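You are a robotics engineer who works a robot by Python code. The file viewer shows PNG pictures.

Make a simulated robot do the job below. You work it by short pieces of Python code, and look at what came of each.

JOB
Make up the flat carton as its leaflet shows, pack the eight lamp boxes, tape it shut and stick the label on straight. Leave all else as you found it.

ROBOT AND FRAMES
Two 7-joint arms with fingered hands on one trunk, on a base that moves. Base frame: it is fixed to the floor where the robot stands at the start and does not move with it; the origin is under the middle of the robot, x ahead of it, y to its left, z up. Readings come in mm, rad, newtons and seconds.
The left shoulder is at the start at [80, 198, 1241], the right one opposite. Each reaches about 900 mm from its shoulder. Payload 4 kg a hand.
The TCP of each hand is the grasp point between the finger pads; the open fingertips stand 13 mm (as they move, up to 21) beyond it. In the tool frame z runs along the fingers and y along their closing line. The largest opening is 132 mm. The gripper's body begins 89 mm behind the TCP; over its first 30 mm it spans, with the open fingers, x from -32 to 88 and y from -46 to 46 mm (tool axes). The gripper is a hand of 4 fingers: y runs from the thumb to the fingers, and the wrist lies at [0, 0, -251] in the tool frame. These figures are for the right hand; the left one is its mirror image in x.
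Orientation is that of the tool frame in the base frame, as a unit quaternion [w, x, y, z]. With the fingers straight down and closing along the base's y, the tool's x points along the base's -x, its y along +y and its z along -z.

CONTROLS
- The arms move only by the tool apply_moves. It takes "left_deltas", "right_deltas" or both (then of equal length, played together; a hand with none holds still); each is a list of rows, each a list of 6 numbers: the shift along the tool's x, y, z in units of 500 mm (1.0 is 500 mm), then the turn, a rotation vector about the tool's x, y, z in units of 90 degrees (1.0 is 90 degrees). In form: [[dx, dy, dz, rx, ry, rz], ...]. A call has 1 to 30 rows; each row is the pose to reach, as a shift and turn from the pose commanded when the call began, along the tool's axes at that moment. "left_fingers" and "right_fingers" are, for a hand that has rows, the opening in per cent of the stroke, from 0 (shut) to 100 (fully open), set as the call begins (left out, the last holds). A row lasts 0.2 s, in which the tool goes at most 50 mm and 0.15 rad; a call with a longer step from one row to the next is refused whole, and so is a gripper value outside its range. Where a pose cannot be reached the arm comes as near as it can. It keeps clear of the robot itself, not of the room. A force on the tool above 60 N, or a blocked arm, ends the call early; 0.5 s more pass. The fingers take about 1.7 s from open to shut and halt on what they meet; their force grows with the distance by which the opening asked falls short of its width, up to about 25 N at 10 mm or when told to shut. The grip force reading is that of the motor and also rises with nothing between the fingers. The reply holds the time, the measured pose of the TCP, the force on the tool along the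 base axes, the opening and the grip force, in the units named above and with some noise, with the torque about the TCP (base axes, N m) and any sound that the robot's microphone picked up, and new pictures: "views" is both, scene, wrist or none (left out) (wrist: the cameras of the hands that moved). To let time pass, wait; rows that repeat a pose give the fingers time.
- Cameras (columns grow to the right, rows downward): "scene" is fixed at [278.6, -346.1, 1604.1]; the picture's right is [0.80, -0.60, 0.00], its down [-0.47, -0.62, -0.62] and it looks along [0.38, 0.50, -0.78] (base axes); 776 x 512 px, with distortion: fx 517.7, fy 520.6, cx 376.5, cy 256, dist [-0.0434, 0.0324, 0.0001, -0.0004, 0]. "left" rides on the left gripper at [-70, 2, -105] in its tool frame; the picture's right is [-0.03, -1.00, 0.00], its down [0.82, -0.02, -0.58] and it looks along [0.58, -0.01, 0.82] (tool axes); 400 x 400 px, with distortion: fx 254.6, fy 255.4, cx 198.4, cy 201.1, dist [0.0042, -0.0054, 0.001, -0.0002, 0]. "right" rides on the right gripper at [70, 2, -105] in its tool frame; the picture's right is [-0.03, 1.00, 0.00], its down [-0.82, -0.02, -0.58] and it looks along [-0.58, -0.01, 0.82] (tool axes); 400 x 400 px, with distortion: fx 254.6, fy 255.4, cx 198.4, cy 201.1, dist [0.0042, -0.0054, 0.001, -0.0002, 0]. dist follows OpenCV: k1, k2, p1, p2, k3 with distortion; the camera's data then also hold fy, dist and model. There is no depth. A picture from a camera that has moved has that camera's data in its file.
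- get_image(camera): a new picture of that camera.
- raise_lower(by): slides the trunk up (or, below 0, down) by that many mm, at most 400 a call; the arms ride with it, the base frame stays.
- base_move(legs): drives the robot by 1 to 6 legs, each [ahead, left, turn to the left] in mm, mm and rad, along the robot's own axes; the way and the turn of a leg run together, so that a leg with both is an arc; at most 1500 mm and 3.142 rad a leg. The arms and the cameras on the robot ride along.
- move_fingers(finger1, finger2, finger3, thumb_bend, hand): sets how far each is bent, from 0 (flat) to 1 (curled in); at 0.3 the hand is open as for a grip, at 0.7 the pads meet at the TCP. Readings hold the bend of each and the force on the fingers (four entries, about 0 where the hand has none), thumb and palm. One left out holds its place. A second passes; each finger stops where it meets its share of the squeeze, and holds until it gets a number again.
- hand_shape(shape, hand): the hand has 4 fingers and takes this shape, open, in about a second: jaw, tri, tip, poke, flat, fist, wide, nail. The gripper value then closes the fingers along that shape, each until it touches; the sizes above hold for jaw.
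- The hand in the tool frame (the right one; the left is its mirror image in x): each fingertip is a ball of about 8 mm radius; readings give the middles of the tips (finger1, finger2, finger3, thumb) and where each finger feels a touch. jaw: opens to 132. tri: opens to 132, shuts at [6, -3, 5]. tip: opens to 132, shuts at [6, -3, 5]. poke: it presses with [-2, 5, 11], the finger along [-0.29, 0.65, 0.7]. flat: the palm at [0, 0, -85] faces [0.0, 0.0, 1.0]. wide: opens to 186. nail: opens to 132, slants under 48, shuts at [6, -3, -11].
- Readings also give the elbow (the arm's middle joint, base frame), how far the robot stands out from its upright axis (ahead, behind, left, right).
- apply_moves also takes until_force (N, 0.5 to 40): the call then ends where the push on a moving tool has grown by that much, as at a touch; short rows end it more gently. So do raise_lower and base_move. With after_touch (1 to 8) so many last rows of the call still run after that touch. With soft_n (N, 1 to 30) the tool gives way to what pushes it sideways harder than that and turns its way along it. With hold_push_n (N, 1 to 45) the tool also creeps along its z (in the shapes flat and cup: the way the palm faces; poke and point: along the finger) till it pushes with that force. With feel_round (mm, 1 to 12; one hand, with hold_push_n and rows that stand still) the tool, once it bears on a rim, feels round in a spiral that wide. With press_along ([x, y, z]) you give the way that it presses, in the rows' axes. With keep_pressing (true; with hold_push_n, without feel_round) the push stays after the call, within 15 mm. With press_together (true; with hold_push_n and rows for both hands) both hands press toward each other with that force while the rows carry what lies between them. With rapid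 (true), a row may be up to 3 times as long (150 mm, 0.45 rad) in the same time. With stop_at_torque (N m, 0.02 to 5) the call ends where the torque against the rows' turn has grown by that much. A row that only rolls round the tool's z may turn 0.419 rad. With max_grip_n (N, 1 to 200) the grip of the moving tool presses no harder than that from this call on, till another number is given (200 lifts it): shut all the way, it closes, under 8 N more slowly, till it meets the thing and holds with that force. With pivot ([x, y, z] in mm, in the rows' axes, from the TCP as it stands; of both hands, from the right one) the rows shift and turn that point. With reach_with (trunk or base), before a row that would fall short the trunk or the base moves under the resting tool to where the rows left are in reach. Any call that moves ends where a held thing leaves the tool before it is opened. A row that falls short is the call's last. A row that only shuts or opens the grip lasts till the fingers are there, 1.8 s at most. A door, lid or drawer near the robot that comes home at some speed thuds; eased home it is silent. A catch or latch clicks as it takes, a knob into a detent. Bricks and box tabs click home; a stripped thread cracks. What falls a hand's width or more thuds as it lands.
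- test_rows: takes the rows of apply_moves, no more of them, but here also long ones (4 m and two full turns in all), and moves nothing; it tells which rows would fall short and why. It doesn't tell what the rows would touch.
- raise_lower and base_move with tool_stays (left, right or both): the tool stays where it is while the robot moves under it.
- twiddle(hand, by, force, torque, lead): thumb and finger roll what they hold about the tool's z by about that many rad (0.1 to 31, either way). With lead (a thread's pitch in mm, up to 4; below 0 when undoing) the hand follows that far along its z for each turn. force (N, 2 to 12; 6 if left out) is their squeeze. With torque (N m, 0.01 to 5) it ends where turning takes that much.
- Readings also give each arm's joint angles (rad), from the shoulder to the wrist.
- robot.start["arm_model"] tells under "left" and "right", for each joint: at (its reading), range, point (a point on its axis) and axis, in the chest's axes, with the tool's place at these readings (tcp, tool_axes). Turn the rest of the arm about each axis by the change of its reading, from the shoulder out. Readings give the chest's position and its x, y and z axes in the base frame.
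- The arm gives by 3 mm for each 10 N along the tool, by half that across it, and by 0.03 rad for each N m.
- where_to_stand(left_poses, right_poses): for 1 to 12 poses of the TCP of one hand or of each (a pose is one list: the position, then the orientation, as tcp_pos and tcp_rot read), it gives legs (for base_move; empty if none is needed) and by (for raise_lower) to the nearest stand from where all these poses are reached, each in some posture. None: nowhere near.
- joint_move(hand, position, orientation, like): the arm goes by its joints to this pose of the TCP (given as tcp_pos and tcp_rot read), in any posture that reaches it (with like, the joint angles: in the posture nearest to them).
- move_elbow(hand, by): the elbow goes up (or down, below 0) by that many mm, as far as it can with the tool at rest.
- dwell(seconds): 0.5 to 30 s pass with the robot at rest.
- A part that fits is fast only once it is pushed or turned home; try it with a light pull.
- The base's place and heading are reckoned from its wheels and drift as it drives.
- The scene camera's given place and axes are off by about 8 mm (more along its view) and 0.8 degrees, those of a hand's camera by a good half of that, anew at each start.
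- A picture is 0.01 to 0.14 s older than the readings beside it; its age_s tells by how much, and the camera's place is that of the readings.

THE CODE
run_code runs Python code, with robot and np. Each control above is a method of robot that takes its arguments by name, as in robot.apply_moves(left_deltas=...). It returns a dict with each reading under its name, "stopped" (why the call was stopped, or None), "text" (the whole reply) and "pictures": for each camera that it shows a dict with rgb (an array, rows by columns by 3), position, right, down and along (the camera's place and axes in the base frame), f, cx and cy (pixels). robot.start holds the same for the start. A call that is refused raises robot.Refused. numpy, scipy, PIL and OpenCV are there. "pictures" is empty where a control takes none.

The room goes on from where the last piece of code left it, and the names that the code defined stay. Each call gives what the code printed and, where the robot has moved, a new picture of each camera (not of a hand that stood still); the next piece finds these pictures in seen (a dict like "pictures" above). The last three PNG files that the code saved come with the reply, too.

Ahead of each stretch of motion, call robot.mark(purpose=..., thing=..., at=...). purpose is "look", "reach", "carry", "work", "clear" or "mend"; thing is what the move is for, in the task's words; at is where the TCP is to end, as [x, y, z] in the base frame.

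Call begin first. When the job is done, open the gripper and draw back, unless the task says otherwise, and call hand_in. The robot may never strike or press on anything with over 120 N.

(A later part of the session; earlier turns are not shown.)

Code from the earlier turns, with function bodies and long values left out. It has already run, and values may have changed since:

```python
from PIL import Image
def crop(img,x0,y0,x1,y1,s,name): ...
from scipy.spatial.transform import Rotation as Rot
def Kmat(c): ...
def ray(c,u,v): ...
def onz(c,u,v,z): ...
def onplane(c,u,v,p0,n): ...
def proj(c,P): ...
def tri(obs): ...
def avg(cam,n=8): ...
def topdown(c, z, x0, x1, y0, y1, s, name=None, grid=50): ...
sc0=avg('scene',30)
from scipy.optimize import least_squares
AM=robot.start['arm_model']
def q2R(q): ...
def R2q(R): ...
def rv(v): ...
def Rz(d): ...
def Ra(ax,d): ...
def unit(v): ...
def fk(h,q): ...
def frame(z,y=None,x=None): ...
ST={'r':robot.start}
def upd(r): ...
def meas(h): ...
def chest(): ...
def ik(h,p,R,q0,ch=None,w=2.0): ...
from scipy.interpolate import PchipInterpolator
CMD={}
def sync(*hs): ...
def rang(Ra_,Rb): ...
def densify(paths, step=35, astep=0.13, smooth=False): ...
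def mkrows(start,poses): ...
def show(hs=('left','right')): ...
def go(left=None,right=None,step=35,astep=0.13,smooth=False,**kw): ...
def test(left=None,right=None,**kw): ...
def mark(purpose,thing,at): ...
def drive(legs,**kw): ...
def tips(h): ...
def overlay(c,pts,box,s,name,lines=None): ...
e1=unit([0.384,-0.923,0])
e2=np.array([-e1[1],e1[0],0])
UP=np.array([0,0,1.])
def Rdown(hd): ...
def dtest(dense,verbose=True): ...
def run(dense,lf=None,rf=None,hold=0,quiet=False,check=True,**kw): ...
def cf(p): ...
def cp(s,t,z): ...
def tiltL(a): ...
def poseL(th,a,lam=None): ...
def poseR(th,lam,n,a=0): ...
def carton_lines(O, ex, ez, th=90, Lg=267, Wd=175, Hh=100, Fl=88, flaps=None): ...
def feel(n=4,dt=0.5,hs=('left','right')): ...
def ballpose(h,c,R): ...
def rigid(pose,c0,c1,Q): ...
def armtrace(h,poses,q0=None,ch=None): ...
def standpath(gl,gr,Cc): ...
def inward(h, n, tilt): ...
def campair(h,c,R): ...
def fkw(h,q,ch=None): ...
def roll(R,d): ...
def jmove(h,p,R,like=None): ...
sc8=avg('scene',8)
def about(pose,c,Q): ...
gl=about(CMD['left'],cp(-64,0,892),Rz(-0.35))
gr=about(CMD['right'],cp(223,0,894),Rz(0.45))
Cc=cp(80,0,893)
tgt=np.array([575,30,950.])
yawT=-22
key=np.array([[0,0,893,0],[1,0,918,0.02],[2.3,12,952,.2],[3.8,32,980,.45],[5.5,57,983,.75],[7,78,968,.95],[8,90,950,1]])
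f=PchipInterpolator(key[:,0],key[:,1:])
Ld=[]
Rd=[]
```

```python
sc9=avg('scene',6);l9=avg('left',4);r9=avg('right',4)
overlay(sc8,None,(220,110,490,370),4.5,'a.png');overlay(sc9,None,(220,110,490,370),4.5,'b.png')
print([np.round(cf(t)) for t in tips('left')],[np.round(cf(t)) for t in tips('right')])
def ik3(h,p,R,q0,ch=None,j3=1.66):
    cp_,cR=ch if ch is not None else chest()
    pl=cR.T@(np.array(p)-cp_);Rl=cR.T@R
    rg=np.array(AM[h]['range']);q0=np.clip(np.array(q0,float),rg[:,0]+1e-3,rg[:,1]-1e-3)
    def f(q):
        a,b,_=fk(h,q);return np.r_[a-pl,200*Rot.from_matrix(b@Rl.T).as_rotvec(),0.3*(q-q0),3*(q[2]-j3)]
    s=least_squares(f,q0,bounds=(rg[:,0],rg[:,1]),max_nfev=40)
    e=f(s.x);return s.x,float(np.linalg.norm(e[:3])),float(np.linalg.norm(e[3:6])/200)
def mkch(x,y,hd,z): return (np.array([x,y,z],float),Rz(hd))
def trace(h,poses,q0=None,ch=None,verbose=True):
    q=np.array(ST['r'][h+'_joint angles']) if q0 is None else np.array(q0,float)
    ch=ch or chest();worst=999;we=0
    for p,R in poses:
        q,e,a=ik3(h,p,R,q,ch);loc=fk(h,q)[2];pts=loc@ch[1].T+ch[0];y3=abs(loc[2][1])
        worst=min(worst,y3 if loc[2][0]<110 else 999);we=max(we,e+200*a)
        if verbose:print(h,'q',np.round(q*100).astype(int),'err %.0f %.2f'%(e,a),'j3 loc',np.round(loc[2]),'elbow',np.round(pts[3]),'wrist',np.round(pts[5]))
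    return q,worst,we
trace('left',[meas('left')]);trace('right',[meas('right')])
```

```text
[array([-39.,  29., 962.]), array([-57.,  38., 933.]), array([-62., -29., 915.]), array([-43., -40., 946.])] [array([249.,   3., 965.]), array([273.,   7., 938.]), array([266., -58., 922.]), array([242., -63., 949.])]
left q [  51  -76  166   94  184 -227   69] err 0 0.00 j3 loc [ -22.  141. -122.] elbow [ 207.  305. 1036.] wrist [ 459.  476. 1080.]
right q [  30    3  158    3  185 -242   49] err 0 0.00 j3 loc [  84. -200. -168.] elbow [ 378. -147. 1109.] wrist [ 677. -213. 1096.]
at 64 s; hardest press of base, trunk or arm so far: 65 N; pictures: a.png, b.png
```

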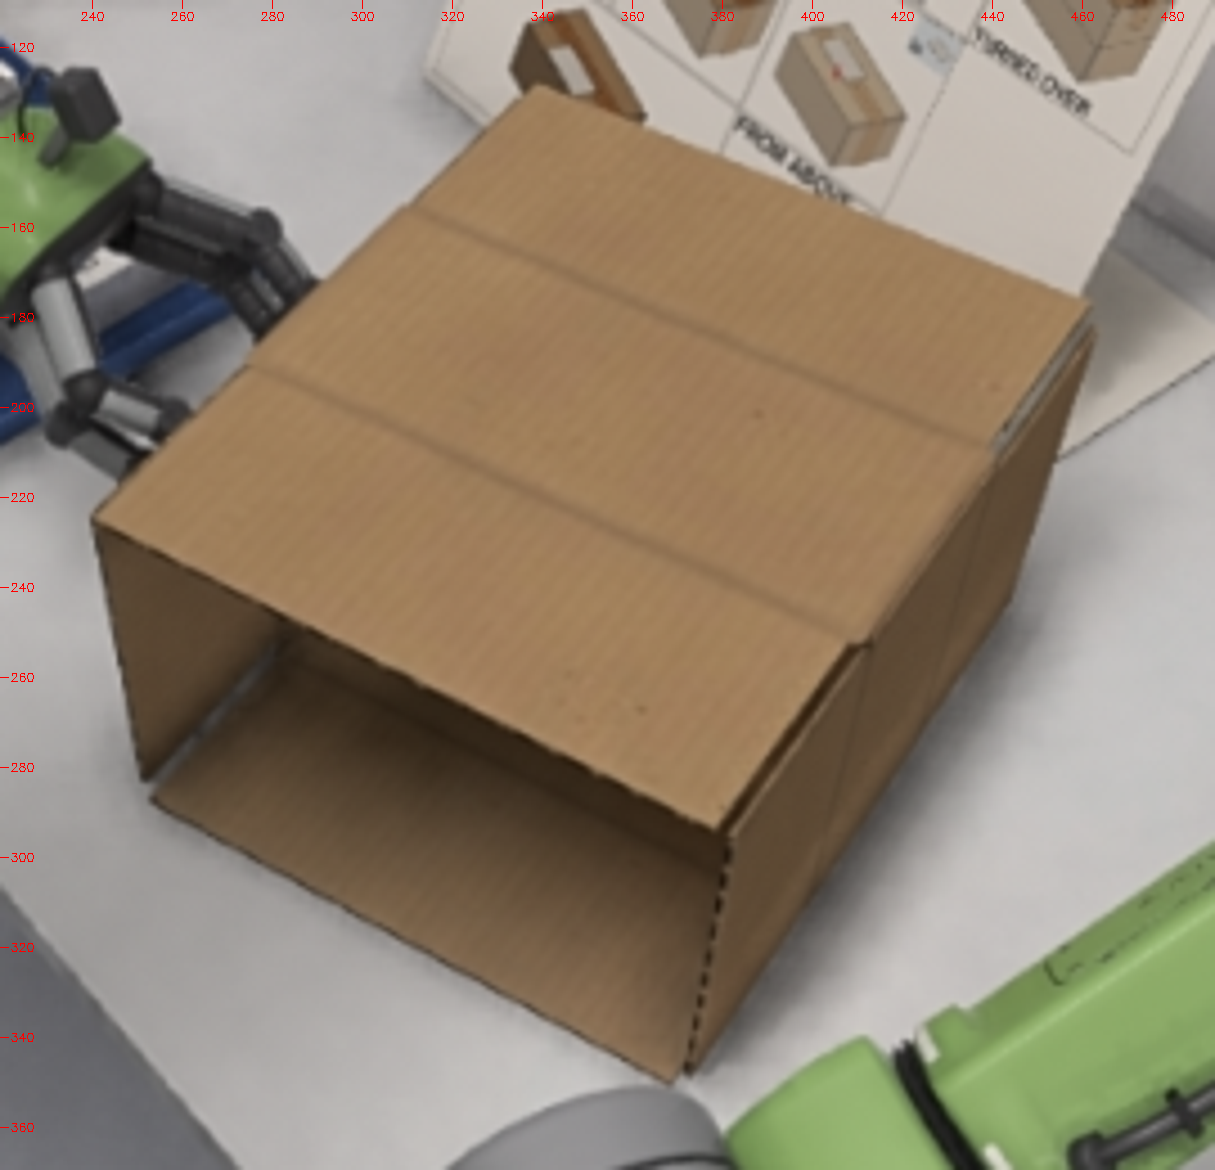

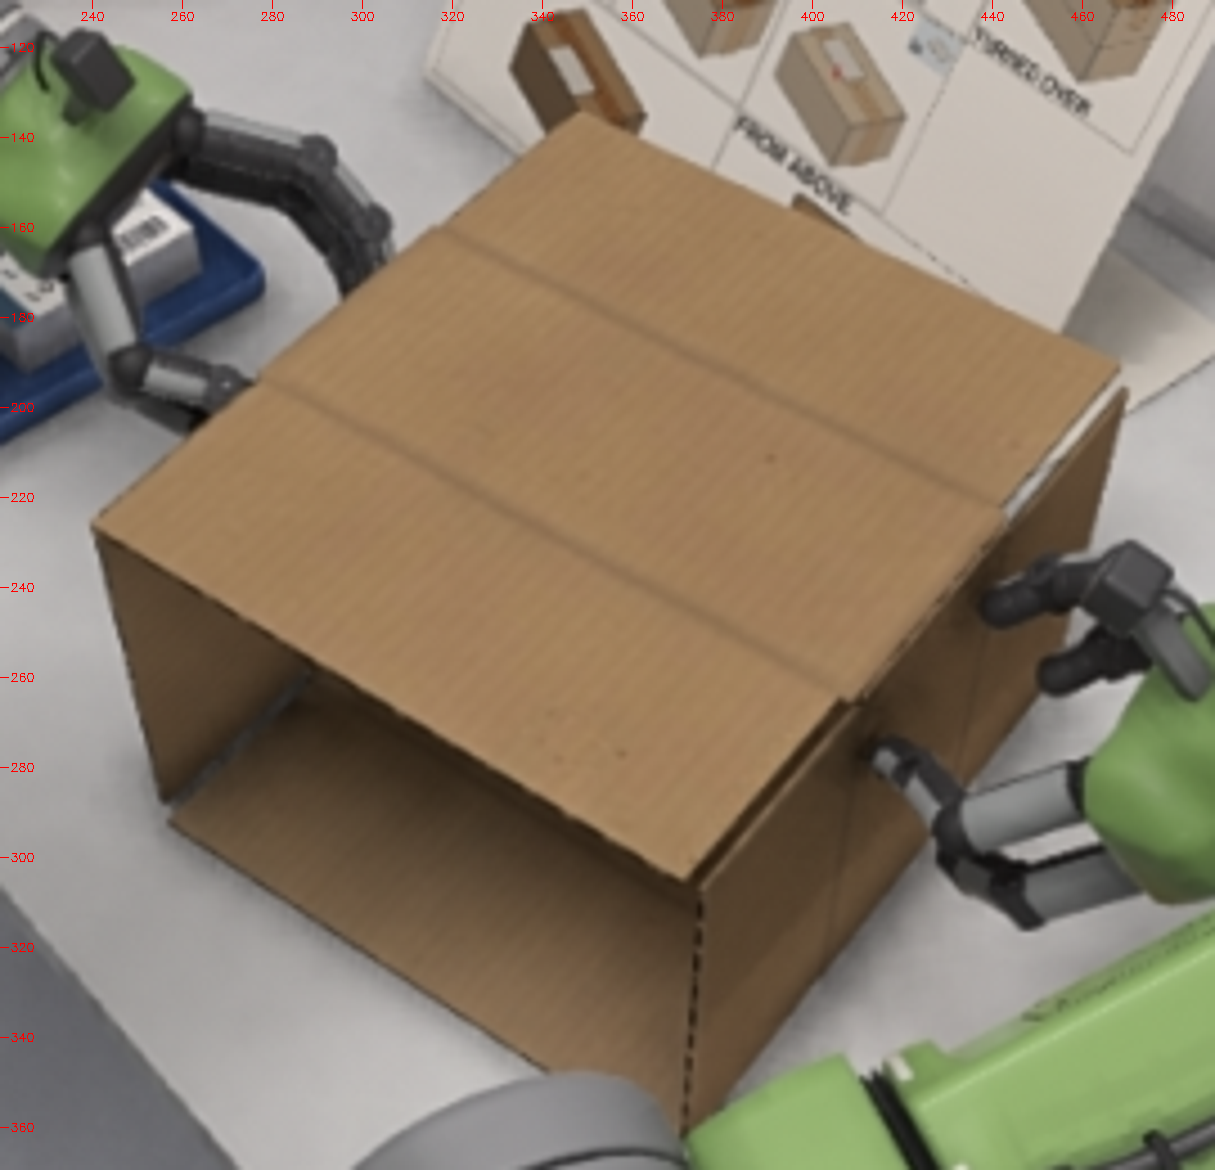

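```python
def corr(c,x):
    Q=rv(x[3:6]);d=dict(c);d['position']=np.array(c['position'])+x[:3]
    for k in('right','down','along'):d[k]=Q@np.array(c[k])
    return d
def lying(pose,dims,key):
    s0,t0,yaw,th=pose;Lg,Wd,Hh,Fl=dims
    a=Rz(yaw)@e1;b=Rz(yaw)@e2;O=cp(s0,t0,800.5);side,end,lev,flap=key
    s=side*(Lg/2-(3.5 if flap else 0))+(Wd/np.tan(np.radians(th)) if lev else 0);t=end*(Hh/2+(Fl if flap else 0))
    return O+a*s+b*t+UP*(Wd*np.sin(np.radians(th)) if lev else 1.5)
o8=[((-1,-1,1,1),(240.3,224.5)),((1,-1,1,1),(379.5,294)),((-1,1,1,1),(338.5,128.5)),((1,1,1,1),(461.5,176)),((-1,-1,1,0),(274,190.5)),((-1,1,1,0),(309,155.3)),((1,-1,1,0),(412.5,252.5)),((-1,-1,0,1),(253,287.5)),((1,-1,0,1),(369,350.3))]
o9=[((-1,-1,1,1),(240.3,226)),((1,-1,1,1),(372,305.3)),((-1,1,1,1),(348.7,134)),((1,1,1,1),(468.5,191.7)),((-1,-1,1,0),(276.5,193)),((-1,1,1,0),(316,160)),((1,-1,1,0),(410,266)),((-1,-1,0,1),(257,292))]
known=[((600.5,59.5,812),(383.8,303)),((691,100,812.5),(411.3,264.8)),((518.5,22.5,811),(360.5,339)),(cp(-2,3,806),(318.7,248.5)),(cp(440,0,813),(531,348.2))]
def res(x):
    c=corr(sc0,x[:6]);dims=x[6:10];r=[x[:3]/8,x[3:6]/np.radians(.8)*1.5,[(dims[0]-266)/2,(dims[2]-100)/2,(dims[3]-90.5)/2]]
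    for o,p in((o8,x[10:14]),(o9,x[14:18])):
        r.append(((proj(c,[lying(p,dims,k) for k,_ in o])-np.array([u for _,u in o]))/0.7).ravel())
    r.append([(x[10]-75.5)/2,(x[11]-1)/3,x[12]/0.7])
    r.append(((proj(c,[p for p,_ in known])-np.array([u for _,u in known]))/1.3).ravel())
    return np.concatenate(r)
s=least_squares(res,np.r_[np.zeros(6),266,184,100,90,76,1,0,86,95,-15,-5,88])
SCX=s.x[:6];print(SCX[:3],np.degrees(SCX[3:]),'dims',s.x[6:10],'p8',s.x[10:14],'p9',s.x[14:18],'rms',np.sqrt(np.mean(s.fun**2)))
P9=s.x[14:18]
def SC(n=4): return corr(avg('scene',n),SCX)
```

```text
[-6.  -2.3 -1.8] [-0.2 -0.2  0.2] dims [264.1 189.2 101.7  90.4] p8 [72.5 -0.1 -0.1 84.4] p9 [ 96.2 -14.1  -4.8  87.5] rms 0.7741096967145599
at 64 s; hardest press of base, trunk or arm so far: 65 N; pictures: none, as the robot has not moved
```

```python
f1=Rz(-4.9)@e1;f2=Rz(-4.9)@e2;Cc=cp(102,-14,893)
def grip_poses(sq):
    a=campair('left',Cc-f1*(144-sq)+UP*(-1),Rz(0.95)@inward('left',f1,55));b=campair('right',Cc+f1*(144-sq)+UP*1,Rz(-1.3)@inward('right',-f1,52));return a,b
def rollpath(gl,gr,tgt,yawT,n=22):
    key=np.array([[0,0,893,0],[1,0,918,0.02],[2.3,12,952,.2],[3.8,32,980,.45],[5.5,57,983,.75],[7,78,968,.95],[8,90,952,1]])
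    f=PchipInterpolator(key[:,0],key[:,1:]);Ld=[];Rd=[]
    for t in np.linspace(0,8,n+1)[1:]:
        a,z,s=f(t);c=Cc+(tgt-Cc)*s;c[2]=z;Q=Rz(yawT*s)@Ra(f1,a)
        Ld.append(rigid(gl,Cc,c,Q));Rd.append(rigid(gr,Cc,c,Q))
    return Ld,Rd
gl,gr=grip_poses(3)
for dist,zt in((560,1165),(560,1245),(590,1165)):
    b=Cc-f2*dist;ch=mkch(b[0],b[1],17.7,zt)
    Ld,Rd=rollpath(gl,gr,Cc,0,8)
    print(dist,zt,b,trace('left',[gl]+Ld,ch=ch,verbose=(dist,zt)==(560,1165))[1:],trace('right',[gr]+Rd,ch=ch,verbose=(dist,zt)==(560,1165))[1:])
```

```text
left q [  33   19  141    3  184 -237   76] err 0 0.00 j3 loc [ 108.  207. -165.] elbow [ 245.  301. 1041.] wrist [ 491.  485. 1024.]
left q [  33   20  145    3  190 -243   84] err 0 0.00 j3 loc [ 110.  208. -164.] elbow [ 245.  301. 1050.] wrist [ 491.  485. 1049.]
left q [  34   11  160    3  187 -235   72] err 0 0.00 j3 loc [  96.  203. -167.] elbow [ 229.  292. 1057.] wrist [ 473.  479. 1074.]
left q [  36   -5  166   24  187 -227   58] err 0 0.00 j3 loc [  71.  194. -167.] elbow [ 210.  282. 1040.] wrist [ 447.  471. 1090.]
left q [  39  -21  166   47  185 -214   35] err 0 0.00 j3 loc [  47.  184. -164.] elbow [ 190.  270. 1016.] wrist [ 420.  462. 1086.]
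left q [  41  -36  166   61  184 -197    3] err 0 0.00 j3 loc [  25.  174. -157.] elbow [171. 257. 998.] wrist [ 397.  455. 1065.]
left q [  43  -47  166   65  187 -182  -32] err 0 0.00 j3 loc [  10.  166. -150.] elbow [155. 246. 986.] wrist [ 380.  449. 1034.]
left q [  44  -54  166   60  196 -171  -70] err 0 0.00 j3 loc [   1.  161. -144.] elbow [146. 238. 981.] wrist [371. 446. 992.]
left q [  44  -54  166   46  209 -168 -104] err 0 0.00 j3 loc [   1.  161. -144.] elbow [145. 238. 980.] wrist [369. 446. 948.]
right q [  32   17  146    3  179 -236   78] err 0 0.00 j3 loc [ 106. -207. -165.] elbow [ 400. -195. 1045.] wrist [ 707. -197. 1038.]
right q [  32   19  149    3  185 -242   86] err 0 0.00 j3 loc [ 108. -208. -165.] elbow [ 400. -195. 1054.] wrist [ 707. -197. 1063.]
right q [  33    9  165    3  181 -234   73] err 0 0.00 j3 loc [  93. -203. -167.] elbow [ 381. -197. 1061.] wrist [ 687. -204. 1087.]
right q [  35   -9  166   34  183 -228   63] err 0 0.00 j3 loc [  65. -193. -167.] elbow [ 359. -200. 1034.] wrist [ 659. -213. 1102.]
right q [  38  -25  166   57  180 -213   40] err 0 0.00 j3 loc [  40. -182. -162.] elbow [ 335. -202. 1010.] wrist [ 629. -222. 1097.]
right q [  40  -41  166   71  178 -194    7] err 0 0.00 j3 loc [  17. -172. -154.] elbow [ 309. -203.  992.] wrist [ 604. -230. 1073.]
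right q [  42  -54  166   76  181 -177  -30] err 0 0.00 j3 loc [   0. -163. -144.] elbow [ 286. -202.  980.] wrist [ 586. -236. 1039.]
right q [  43  -62  166   71  191 -164  -69] err 0 0.00 j3 loc [  -9. -157. -137.] elbow [ 272. -201.  974.] wrist [ 576. -239.  993.]
right q [  43  -62  166   57  206 -160 -105] err 0 0.00 j3 loc [ -10. -157. -136.] elbow [ 270. -201.  974.] wrist [ 574. -240.  947.]
560 1165 [ 70.7 -28.7 893. ] (np.float64(160.60880095932035), 0.03505697468318086) (np.float64(156.69626638275423), 0.02644002560524837)
560 1245 [ 70.7 -28.7 893. ] (np.float64(163.81548943443957), 0.06637311184249867) (np.float64(159.14789170578487), 0.053261454217106)
590 1165 [ 42.1 -37.8 893. ] (np.float64(172.3927664476587), 0.06728388787934747) (np.float64(168.24835467445698), 0.0565762164499931)
at 64 s; hardest press of base, trunk or arm so far: 65 N; pictures: none, as the robot has not moved
```

```python
def basepose():
    c,R=chest();return c[0],c[1],np.arctan2(R[1,0],R[0,0])
def leg_to(x,y,hd,frm=None):
    x0,y0,h0=frm or basepose();h1=np.radians(hd);dh=(h1-h0+np.pi)%(2*np.pi)-np.pi
    k=1 if abs(dh)<1e-4 else (dh/2)/np.sin(dh/2);m=h0+dh/2;D=np.array([x-x0,y-y0])
    return [float(k*(D[0]*np.cos(m)+D[1]*np.sin(m))),float(k*(-D[0]*np.sin(m)+D[1]*np.cos(m))),float(dh)]
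def drive(legs,**kw):
    r=upd(robot.base_move(legs=legs,**kw));sync();x,y,h=basepose();print('base',round(x),round(y),round(np.degrees(h),1),r['robot x, y, heading'],r['stopped'],r['stands out'])
    for l in r['text'].split('\n'):
        if ':' not in l and l.strip():print('>>',l)
    return r
b=Cc-f2*575
mark('mend','carton: stand square to it so the upper arms clear the trunk',meas('left')[0])
r=drive([leg_to(b[0],b[1],17.7)],tool_stays='both');show()
```

```text
base 56 -31 17.8 [52.4, -27.1, 0.313] None [642.0, 275.0, 415.0, 415.0]
>> the left upper arm leant on something, up to 6 N
left p [555.5 293.1 943. ] err [0. 0. 0.] z [ 38. -74. -56.] x [  0.  61. -80.] F [0.4, 0.8, 0.1] M [-0.01, -0.02, 0.01] open 52.4 ff [0.5, 0.1, 0.0, 0.1, 0.1, 0.0] q [0.34, 0.06, 1.28, 0.42, 1.83, -2.29, 0.6]
right p [652.7  -9.2 946.5] err [0. 0. 0.] z [-10.  80. -59.] x [-36.  53.  77.] F [0.7, 0.5, -1.1] M [-0.01, -0.01, 0.0] open 52.9 ff [0.7, 0.1, 0.0, 0.1, 0.0, 0.0] q [0.34, 0.06, 1.19, 0.6, 1.86, -2.36, 0.72]
t 67.4 stopped None
at 67 s; hardest press of base, trunk or arm so far: 65 N; pictures: scene, right
```

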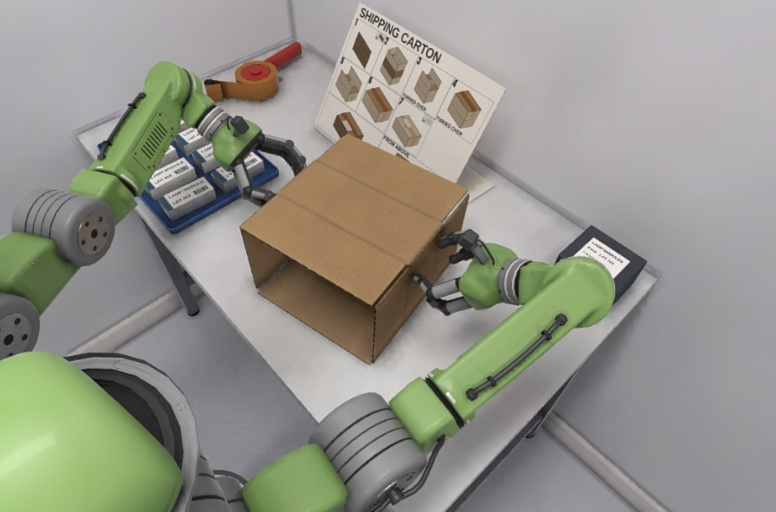

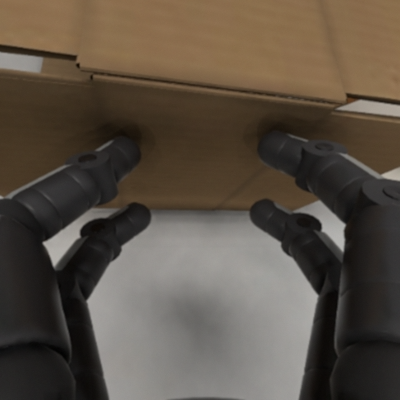

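```python
_dtest0=dtest
def dtest(dense,verbose=True):
    ok=_dtest0(dense,verbose)
    for h in dense:
        P=dense[h];P=P[::3]+[P[-1]]
        q,w,e=trace(h,P,verbose=False)
        if w<151: print('SELF CLEARANCE',h,w);ok=False
    return ok
a,b=grip_poses(-10);gl,gr=grip_poses(3.5)
mark('mend','carton: grip the short walls anew',gl[0])
go([(CMD['left'][0]-f1*9-UP*8,CMD['left'][1]),a],[(CMD['right'][0]+f1*9-UP*8,CMD['right'][1]),b],step=25,smooth=True,quiet=True)
r=go([gl],[gr],step=4,hold=2)
print(ST['r'].get('left_touch'),ST['r'].get('right_touch'))
```

```text
>> hardest press of base, trunk or arm so far: 65 N
>> stops so far: 1
>> hardest press of base, trunk or arm so far: 65 N
>> stops so far: 1
left p [557.1 292.9 879.6] err [ 0.1  3.9 -0.5] z [ 26. -78. -57.] x [-18.  54. -82.] F [-2.6, 7.5, 1.0] M [-0.11, 0.04, -0.11] open 51.6 ff [1.6, 0.1, 0.1, 0.1, 6.2, 0.0] q [0.32, 0.26, 1.04, 0.28, 1.78, -2.3, 0.66]
right p [652.3 -10.5 883.2] err [ 1.1 -3.7  0.3] z [-23.  75. -62.] x [-18.  59.  79.] F [2.1, -8.4, 0.1] M [0.03, 0.04, 0.29] open 53.0 ff [0.0, 0.1, 0.1, 0.1, 8.0, 0.1] q [0.32, 0.23, 1.03, 0.39, 1.77, -2.35, 0.74]
t 70.8 stopped None
[[-23.1, 35.0, 14.6], None, None, [-22.3, -37.2, 14.1]] [None, None, None, [21.6, -37.9, 14.1]]
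at 71 s; hardest press of base, trunk or arm so far: 65 N; pictures: scene, right, left
```

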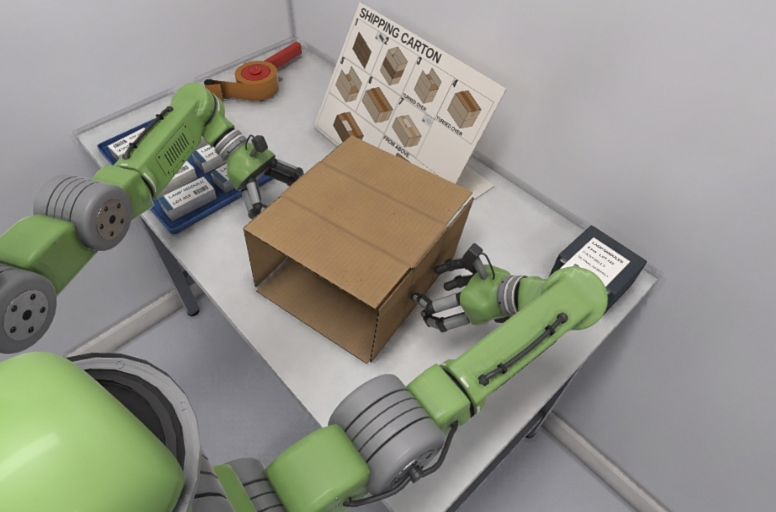

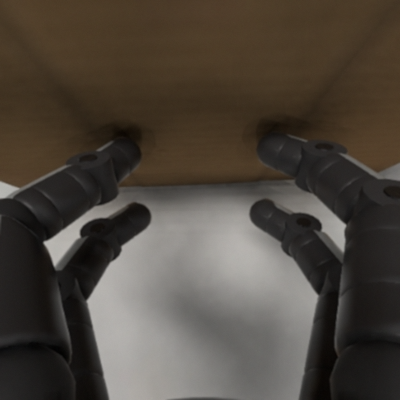

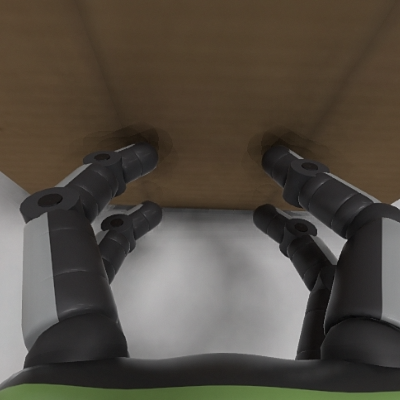

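```python
import re
_run0=run
gl=about(CMD['left'],Cc-f1*144,Rz(-0.4));gr=about(CMD['right'],Cc+f1*144,Rz(0.85))
gl=(gl[0]+f1*1.2,gl[1]);gr=(gr[0]-f1*1.2,gr[1])
Ld,Rd=rollpath(gl,gr,Cc+UP*0,0,24)
mark('carry','carton: stand the tube on its end',Ld[-1][0])
r=run({'left':[gl]+Ld,'right':[gr]+Rd},hold=1)
```

```text
>> hardest press of base, trunk or arm so far: 65 N
>> stops so far: 1
left p [566.9 296.1 950.3] err [-2.9  4.3 -1.5] z [ 80. -61.   1.] x [61. 80. -1.] F [-3.5, 9.8, 0.4] M [-0.05, -0.03, -0.11] open 52.2 ff [6.5, 0.1, 0.0, 0.1, 4.3, 0.0] q [0.43, -0.24, 0.92, 0.97, 2.07, -1.66, -0.98]
right p [661.2  -6.6 949.6] err [ 0.4 -4.1 -2.2] z [35. 94. -0.] x [-94.  35.   0.] F [2.7, -9.9, -2.4] M [-0.19, -0.09, 0.12] open 52.3 ff [3.5, 0.0, 0.0, 0.0, 7.3, 0.0] q [0.43, -0.26, 0.82, 1.14, 2.01, -1.59, -0.96]
t 76.4 stopped None
at 76 s; hardest press of base, trunk or arm so far: 65 N; pictures: scene, right, left
```

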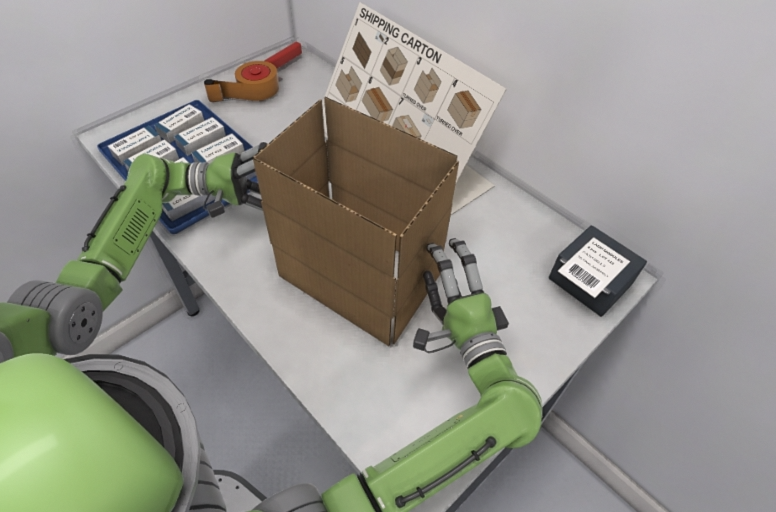

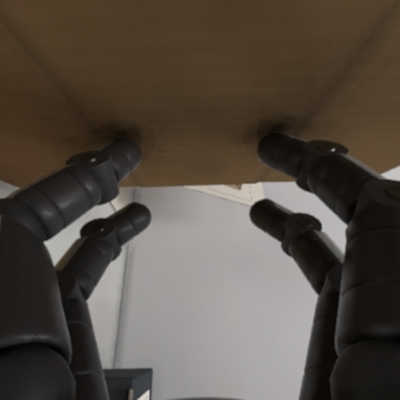

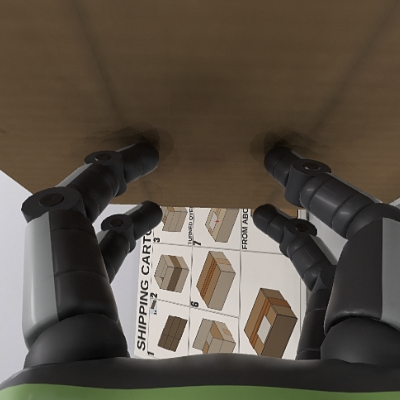

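```python
lf1=avg('left',10)
Image.fromarray(lf1['rgb'][195:365,125:315]).rotate(-90,expand=True).resize((170*6,190*6),Image.LANCZOS).save('a.png')
cen=(tips('left')[[0,3]].mean(0)+tips('right')[[0,3]].mean(0))/2;print(cen)
x,y,h=basepose();rel=Rz(-np.degrees(h))@(cen-np.array([x,y,0]));print(rel)
want=np.array([560,25,0])-Rz(5)@rel
mark('carry','carton: set the tube on its end at the working place',[560,170,941])
r=drive([leg_to(want[0],want[1],5)]);show()
```

```text
[603.4 141.1 950. ]
[573.7  -3.9 950. ]
base -13 -24 5.0 [-19.9, -23.3, 0.085] None [623.0, 275.0, 421.0, 415.0]
left p [560.7 183.7 950.6] err [0. 0. 0.] z [ 64. -77.   1.] x [77. 64. -1.] F [-0.7, 11.3, 0.3] M [-0.04, 0.05, -0.14] open 52.8 ff [6.3, 0.0, 0.0, 0.1, 4.3, 0.1] q [0.42, -0.24, 0.92, 0.98, 2.06, -1.66, -0.99]
right p [ 584.9 -132.6  949.5] err [0. 0. 0.] z [55. 84.  0.] x [-84.  55.   0.] F [0.7, -10.6, -1.3] M [-0.15, -0.05, 0.1] open 52.3 ff [3.8, 0.0, 0.1, 0.0, 6.8, 0.1] q [0.43, -0.26, 0.82, 1.14, 2.01, -1.59, -0.96]
t 79.8 stopped None
at 80 s; hardest press of base, trunk or arm so far: 65 N; pictures: scene, right, left, a.png
```

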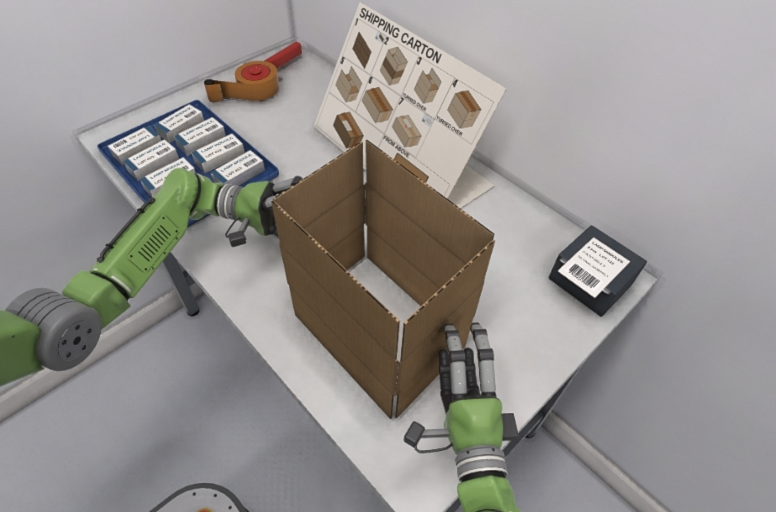

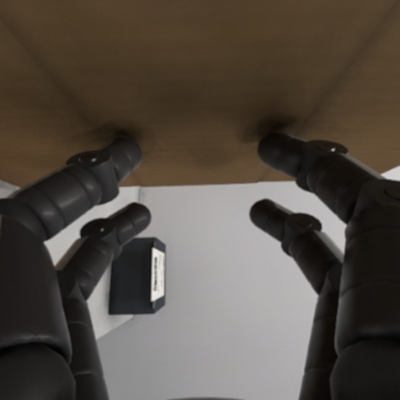

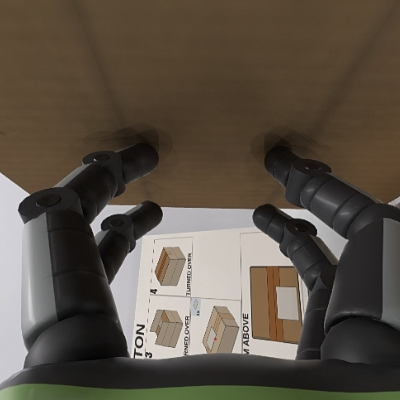

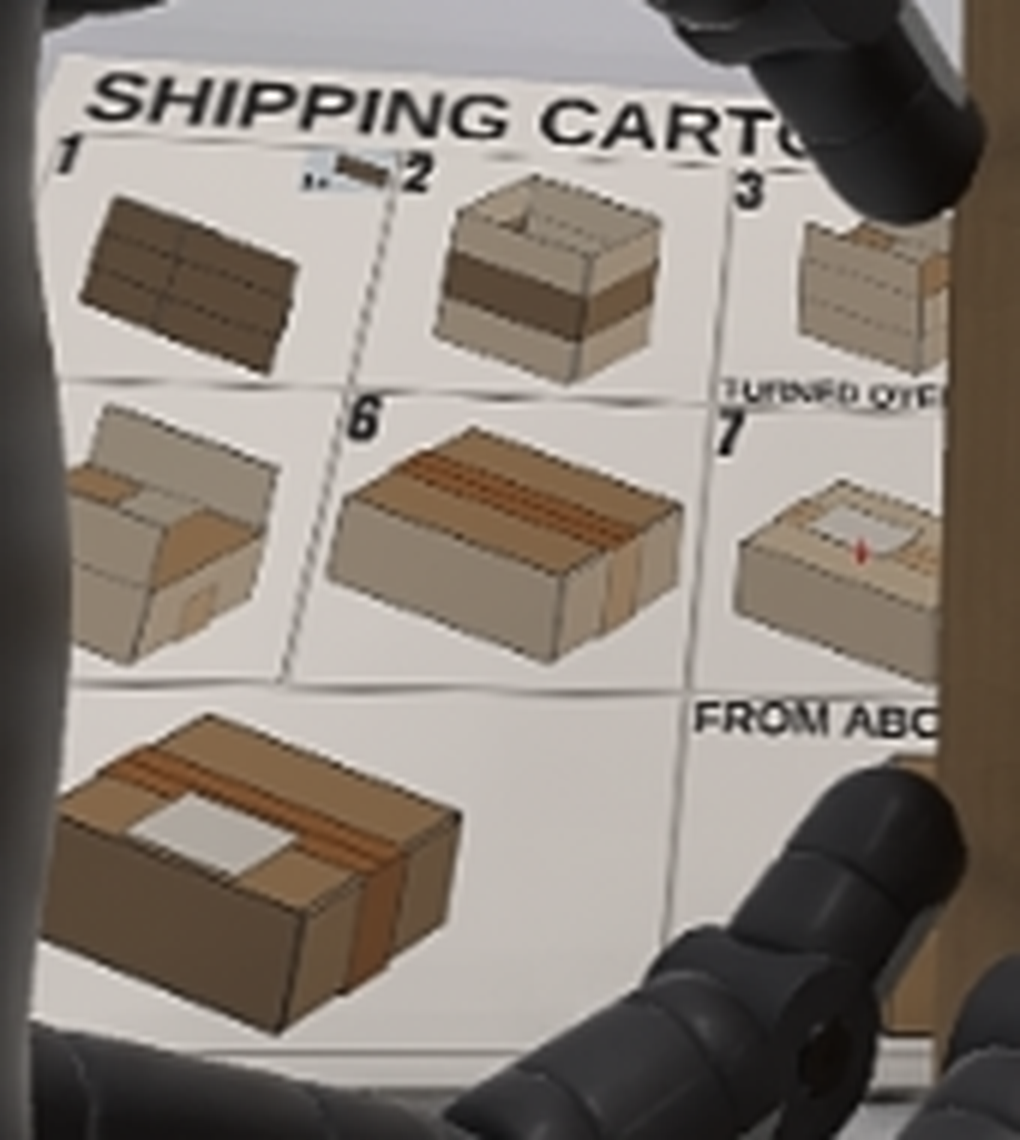

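```python
lf2=avg('left',10)
Image.fromarray(lf2['rgb'][225:365,125:315]).rotate(-90,expand=True).resize((140*7,190*7),Image.LANCZOS).save('a.png')
def sh(h,d): return (CMD[h][0]+np.array(d,float),CMD[h][1])
r=go([sh('left',[0,0,-16])],[sh('right',[0,0,-16])],step=3,until_force=2.5)
```

```text
>> hardest press of base, trunk or arm so far: 65 N
>> stops so far: 1
>> stopped in row 5 (left hand): the force on the tool changed by as much as was asked; the commanded pose now lies on the row's line, as far along as the tool got
STOP: stopped in row 5 (left hand): the force on the tool changed by as much as was asked; the commanded pose now lies on the row's line, as far along as the tool got
left p [559.4 184.4 942.4] err [0. 0. 0.] z [ 64. -77.   1.] x [77. 64. -1.] F [0.3, 2.7, -0.2] M [0.04, 0.01, -0.01] open 51.7 ff [0.0, 0.1, 0.1, 0.0, 2.3, 0.1] q [0.43, -0.23, 0.9, 0.96, 2.07, -1.66, -1.01]
right p [ 582.7 -132.9  941.9] err [0. 0. 0.] z [55. 84.  0.] x [-84.  55.   0.] F [0.4, -2.6, -1.6] M [-0.11, 0.01, 0.04] open 51.9 ff [0.0, 0.0, 0.0, 0.0, 2.7, 0.0] q [0.43, -0.25, 0.8, 1.13, 2.02, -1.59, -0.99]
t 81.4 stopped stopped in row 5 (left hand): the force on the tool changed by as much as was asked; the commanded pose now lies on the row's line, as far along as the tool got
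at 81 s; hardest press of base, trunk or arm so far: 65 N; pictures: scene, right, left, a.png
```

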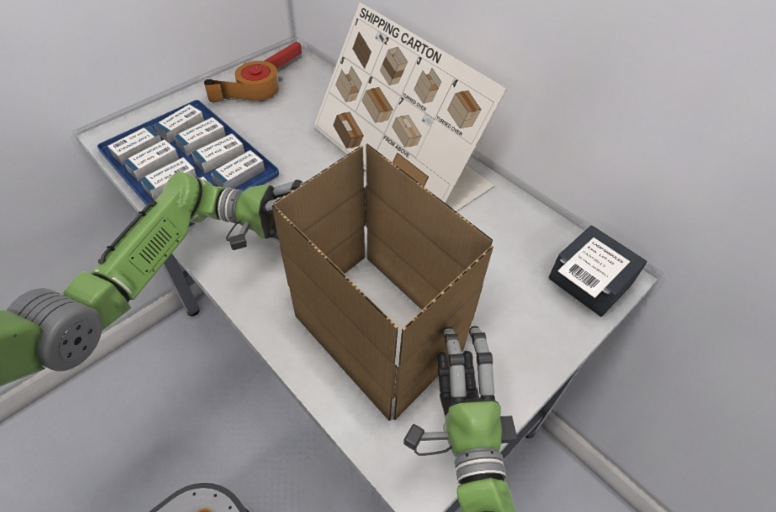

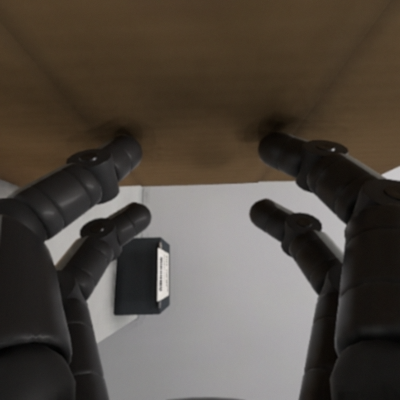

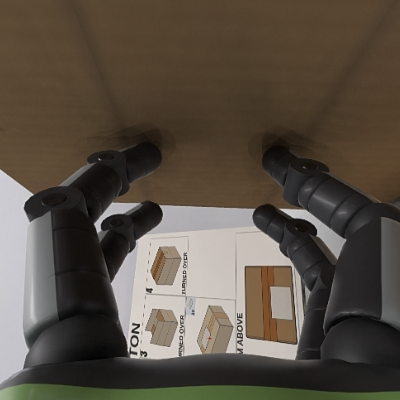

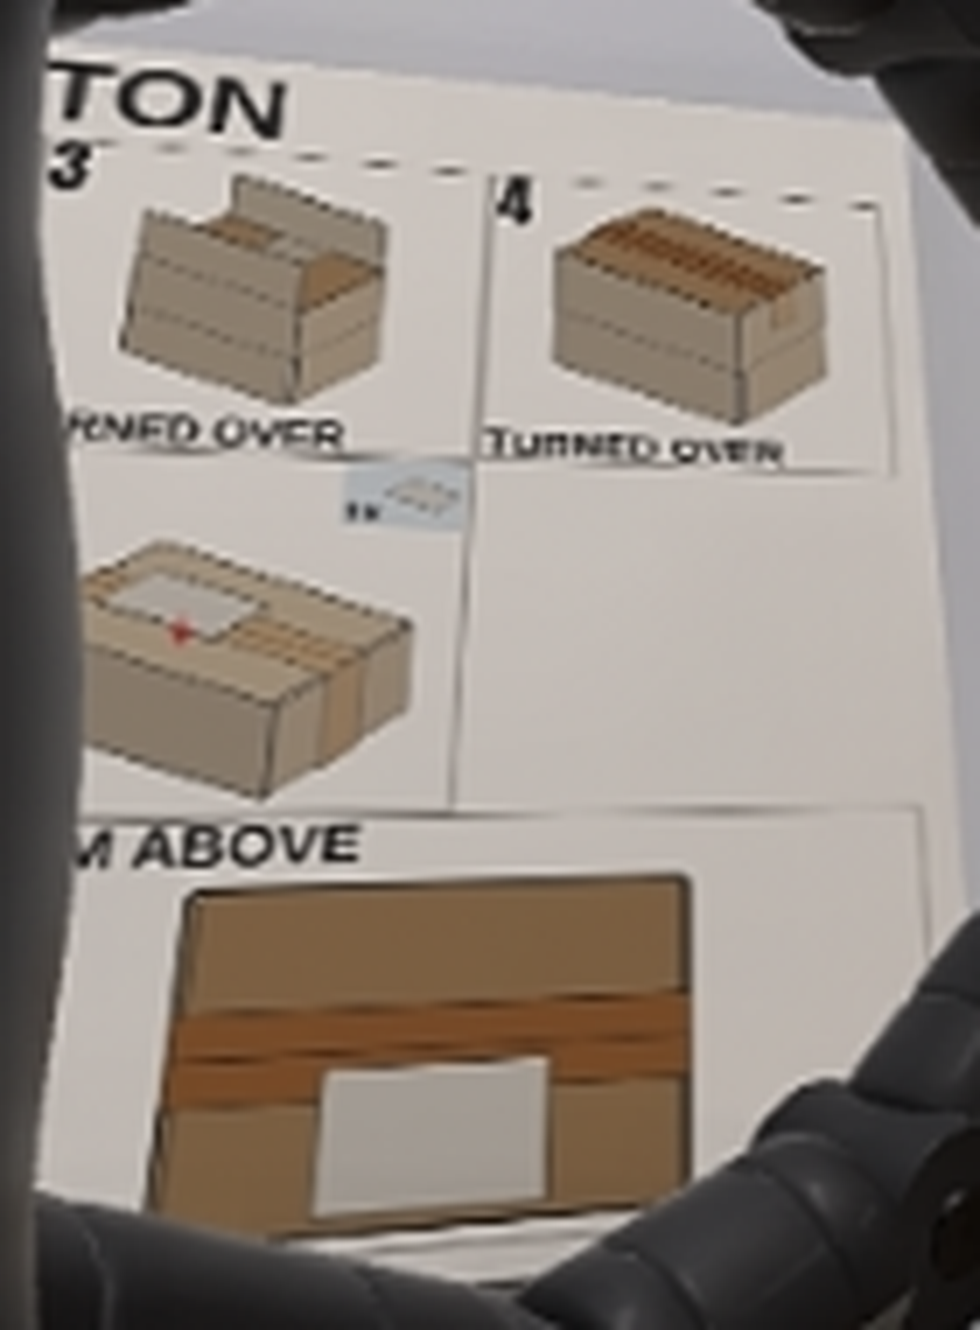

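```python
tl=tips('left')[[0,3]].mean(0);tr=tips('right')[[0,3]].mean(0)
Ct=(tl+tr)/2;g1=unit((tr-tl)*[1,1,0]);g2=np.cross(UP,g1);print(Ct,np.degrees(np.arctan2(g1[1],g1[0])),np.linalg.norm(tr-tl))
RIM=991.
def flappose(h,c,n,half,rim,al,tilt,rad,gap=12.5,which=None,along=0):
    # n: inward horizontal normal of that wall; c: carton centre; contact pair at radius rad
    a=np.radians(al);d=n*np.sin(a)+UP*np.cos(a);no=-n*np.cos(a)+UP*np.sin(a)
    H=np.array([c[0],c[1],rim])-n*half+np.cross(UP,n)*along;R=inward(h,n,tilt)
    up=(al+tilt<90) if which is None else which=='up'
    sx=(18 if h=='right' else -18)*(1 if up else -1)
    return (H+d*rad+no*gap-R@np.array([sx,0,5.]),R)
Lw=[];Rw=[]
for h,W,n in(('left',Lw,g1),('right',Rw,-g1)):
    p,R=CMD[h];e=flappose(h,Ct,n,131.5,RIM,0,62,72,gap=24)
    W.append((p-n*18+UP*4,R));W.append(((p+e[0])/2-n*22,Ra(g1,-45)@R));W.append(e)
mark('reach','short flaps of the bottom',Lw[-1][0])
r=go(Lw,Rw,step=30,astep=0.145,smooth=True)
sc10=SC()
overlay(sc10,None,(230,110,530,440),3.3,'a.png',carton_lines(Ct*[1,1,0]+UP*940.5-g1*133-g2*93,g1,UP,90,266,186,101,90))
```

```text
[559.1  25.1 942.3] -85.4133955964093 288.31210139963235
>> hardest press of base, trunk or arm so far: 65 N
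>> stops so far: 1
left p [ 546.2  191.6 1049.8] err [ 0.6 -1.4  0.3] z [  7. -88. -47.] x [ -4.  47. -88.] F [0.5, -0.2, 0.2] M [-0.01, 0.02, -0.01] open 52.3 ff [0.0, 0.0, 0.1, 0.1, 0.0, 0.1] q [0.37, 0.39, 1.31, 0.11, 2.26, -2.67, 1.16]
right p [ 571.8 -143.4 1050. ] err [-0.8 -0.7  0.5] z [ -7.  88. -47.] x [-4. 46. 88.] F [-0.4, -0.1, -0.9] M [-0.01, -0.01, 0.0] open 53.3 ff [0.1, 0.1, 0.0, 0.0, 0.0, 0.1] q [0.38, 0.35, 1.24, 0.29, 2.35, -2.74, 1.29]
t 84.5 stopped None
at 84 s; hardest press of base, trunk or arm so far: 65 N; pictures: scene, right, left, a.png
```

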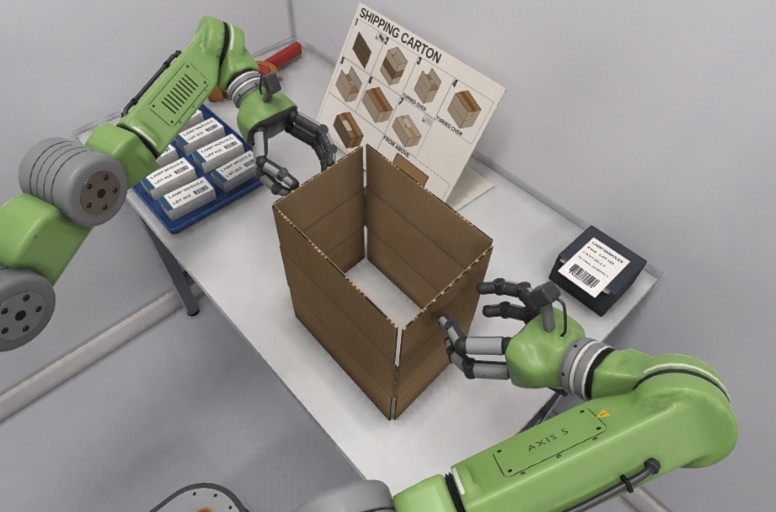

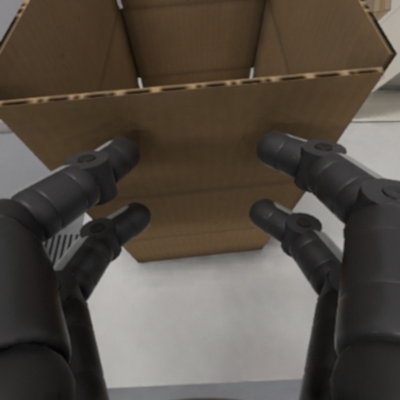

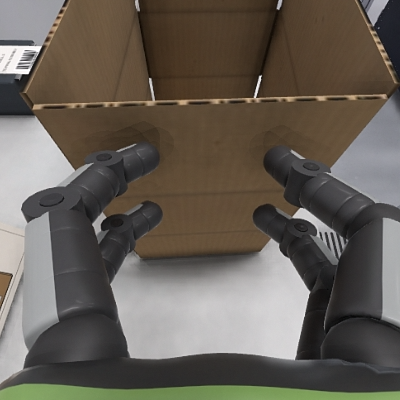

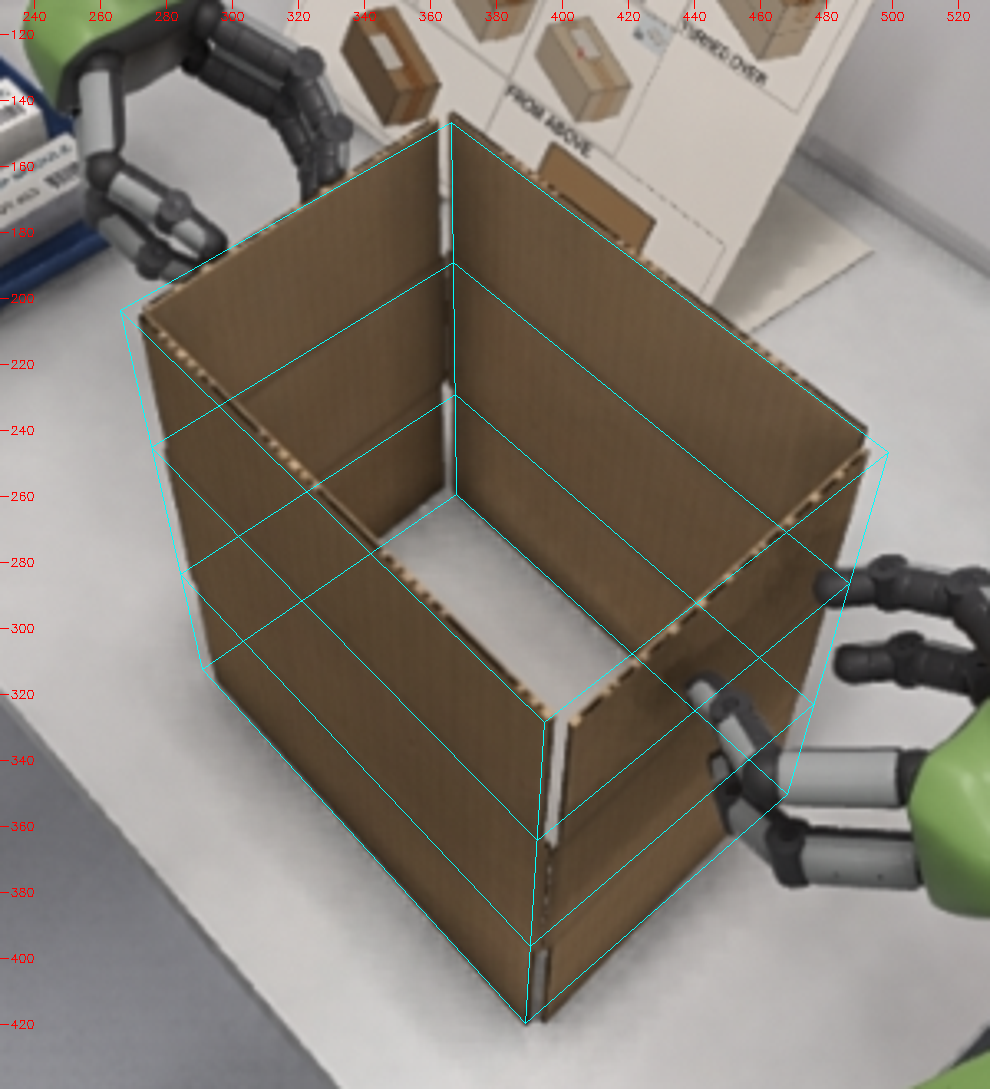

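```python
steps=[(0,62,72),(15,60,74),(30,55,80),(45,48,48),(60,40,51),(75,33,55),(90,29,58),(108,28,62)]
Lw=[flappose('left',Ct,g1,131.5,RIM,*s) for s in steps];Rw=[flappose('right',Ct,-g1,131.5,RIM,*s) for s in steps]
print([np.round([(p-Ct)@g1,p[2]]) for p,_ in Lw])
mark('work','short flaps of the bottom: fold them in',Lw[-1][0])
d=densify({'left':Lw,'right':Rw},step=14,astep=0.1,smooth=True)
if dtest(d): r=run(d,check=False)
else:
    trace('left',Lw);trace('left',Lw,ch=(chest()[0]+UP*100,chest()[1]))
```

```text
[array([-157., 1049.]), array([-138., 1053.]), array([-117., 1055.]), array([ -98., 1051.]), array([ -83., 1043.]), array([ -69., 1031.]), array([ -60., 1017.]), array([-55., 997.])]
>> hardest press of base, trunk or arm so far: 65 N
>> stops so far: 1
left p [ 555.7   79.3 1000.7] err [ 1.  -0.8  4.1] z [  4. -47. -88.] x [ -7.  88. -47.] F [-0.2, 1.1, 3.7] M [0.1, 0.14, -0.04] open 52.9 ff [0.0, 0.0, 3.4, 0.0, 0.1, 0.0] q [-0.06, 0.26, 1.37, 0.42, 1.57, -2.58, 1.32]
right p [565.  -30.1 999.4] err [ 1.5 -0.3  2.8] z [ -4.  47. -88.] x [-7. 88. 47.] F [0.6, -0.5, 3.1] M [-0.05, 0.04, 0.03] open 52.8 ff [0.0, 1.1, 1.8, 0.0, 0.0, 0.0] q [-0.05, 0.25, 1.37, 0.44, 1.59, -2.6, 1.34]
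t 87.2 stopped None
at 87 s; hardest press of base, trunk or arm so far: 65 N; pictures: scene, right, left
```

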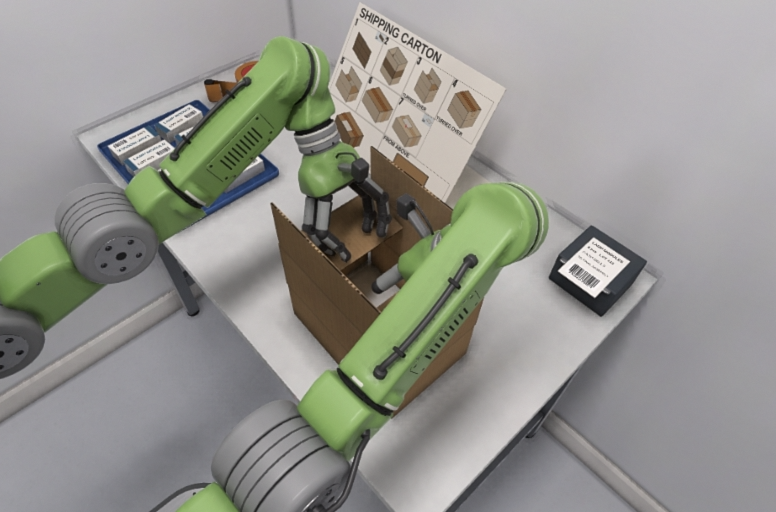

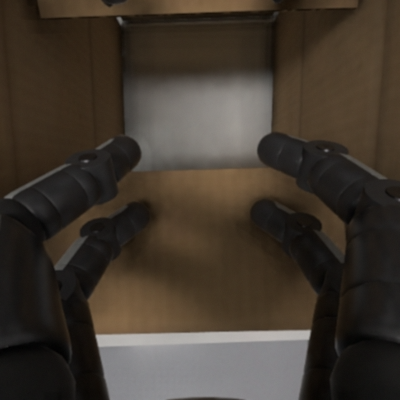

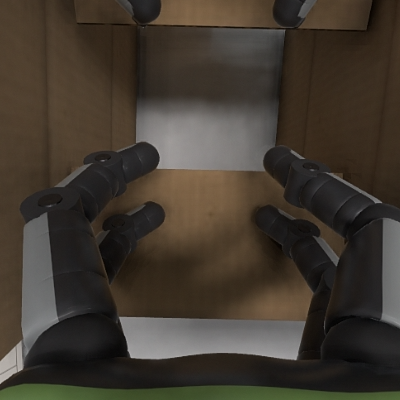

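```python
steps=[(118,28,65),(128,28,68),(138,28,71)]
Lw=[flappose('left',Ct,g1,131.5,RIM,*s) for s in steps];Rw=[flappose('right',Ct,-g1,131.5,RIM,*s) for s in steps]
r=go(Lw,Rw,step=5,smooth=True,until_force=5,hold=2)
def flapang(h,n,c=None,half=131.5,rim=None,idx=(1,2)):
    c=Ct if c is None else c;rim=RIM if rim is None else rim
    t=tips(h)[list(idx)].mean(0);u=(t-c)@n+half;w=t[2]-rim;rr=np.hypot(u,w)
    return round(np.degrees(np.arctan2(u,w)+np.arcsin(12.5/rr)),1),round(rr)
print(flapang('left',g1),flapang('right',-g1),ST['r'].get('left_touch'))
```

```text
>> hardest press of base, trunk or arm so far: 65 N
>> stops so far: 1
left p [555.5  84.8 961.6] err [ 1.3 -1.3  2.1] z [  4. -47. -88.] x [ -7.  88. -47.] F [-0.3, -0.8, 3.1] M [0.0, 0.07, 0.03] open 52.8 ff [0.0, 0.2, 2.5, 0.0, 0.0, 0.0] q [-0.04, 0.2, 1.3, 0.5, 1.5, -2.5, 1.22]
right p [563.9 -35.2 961.1] err [-0.1  0.6  1.6] z [ -4.  47. -88.] x [-7. 88. 47.] F [0.0, 0.5, 2.5] M [0.0, -0.07, 0.03] open 52.3 ff [0.0, 1.7, 0.9, 0.1, 0.0, 0.0] q [-0.04, 0.18, 1.3, 0.53, 1.52, -2.52, 1.25]
t 89.3 stopped None
(np.float64(135.7), 72) (np.float64(136.6), 71) [None, None, [23.8, -34.9, 13.2], None]
at 89 s; hardest press of base, trunk or arm so far: 65 N; pictures: scene, right, left
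```

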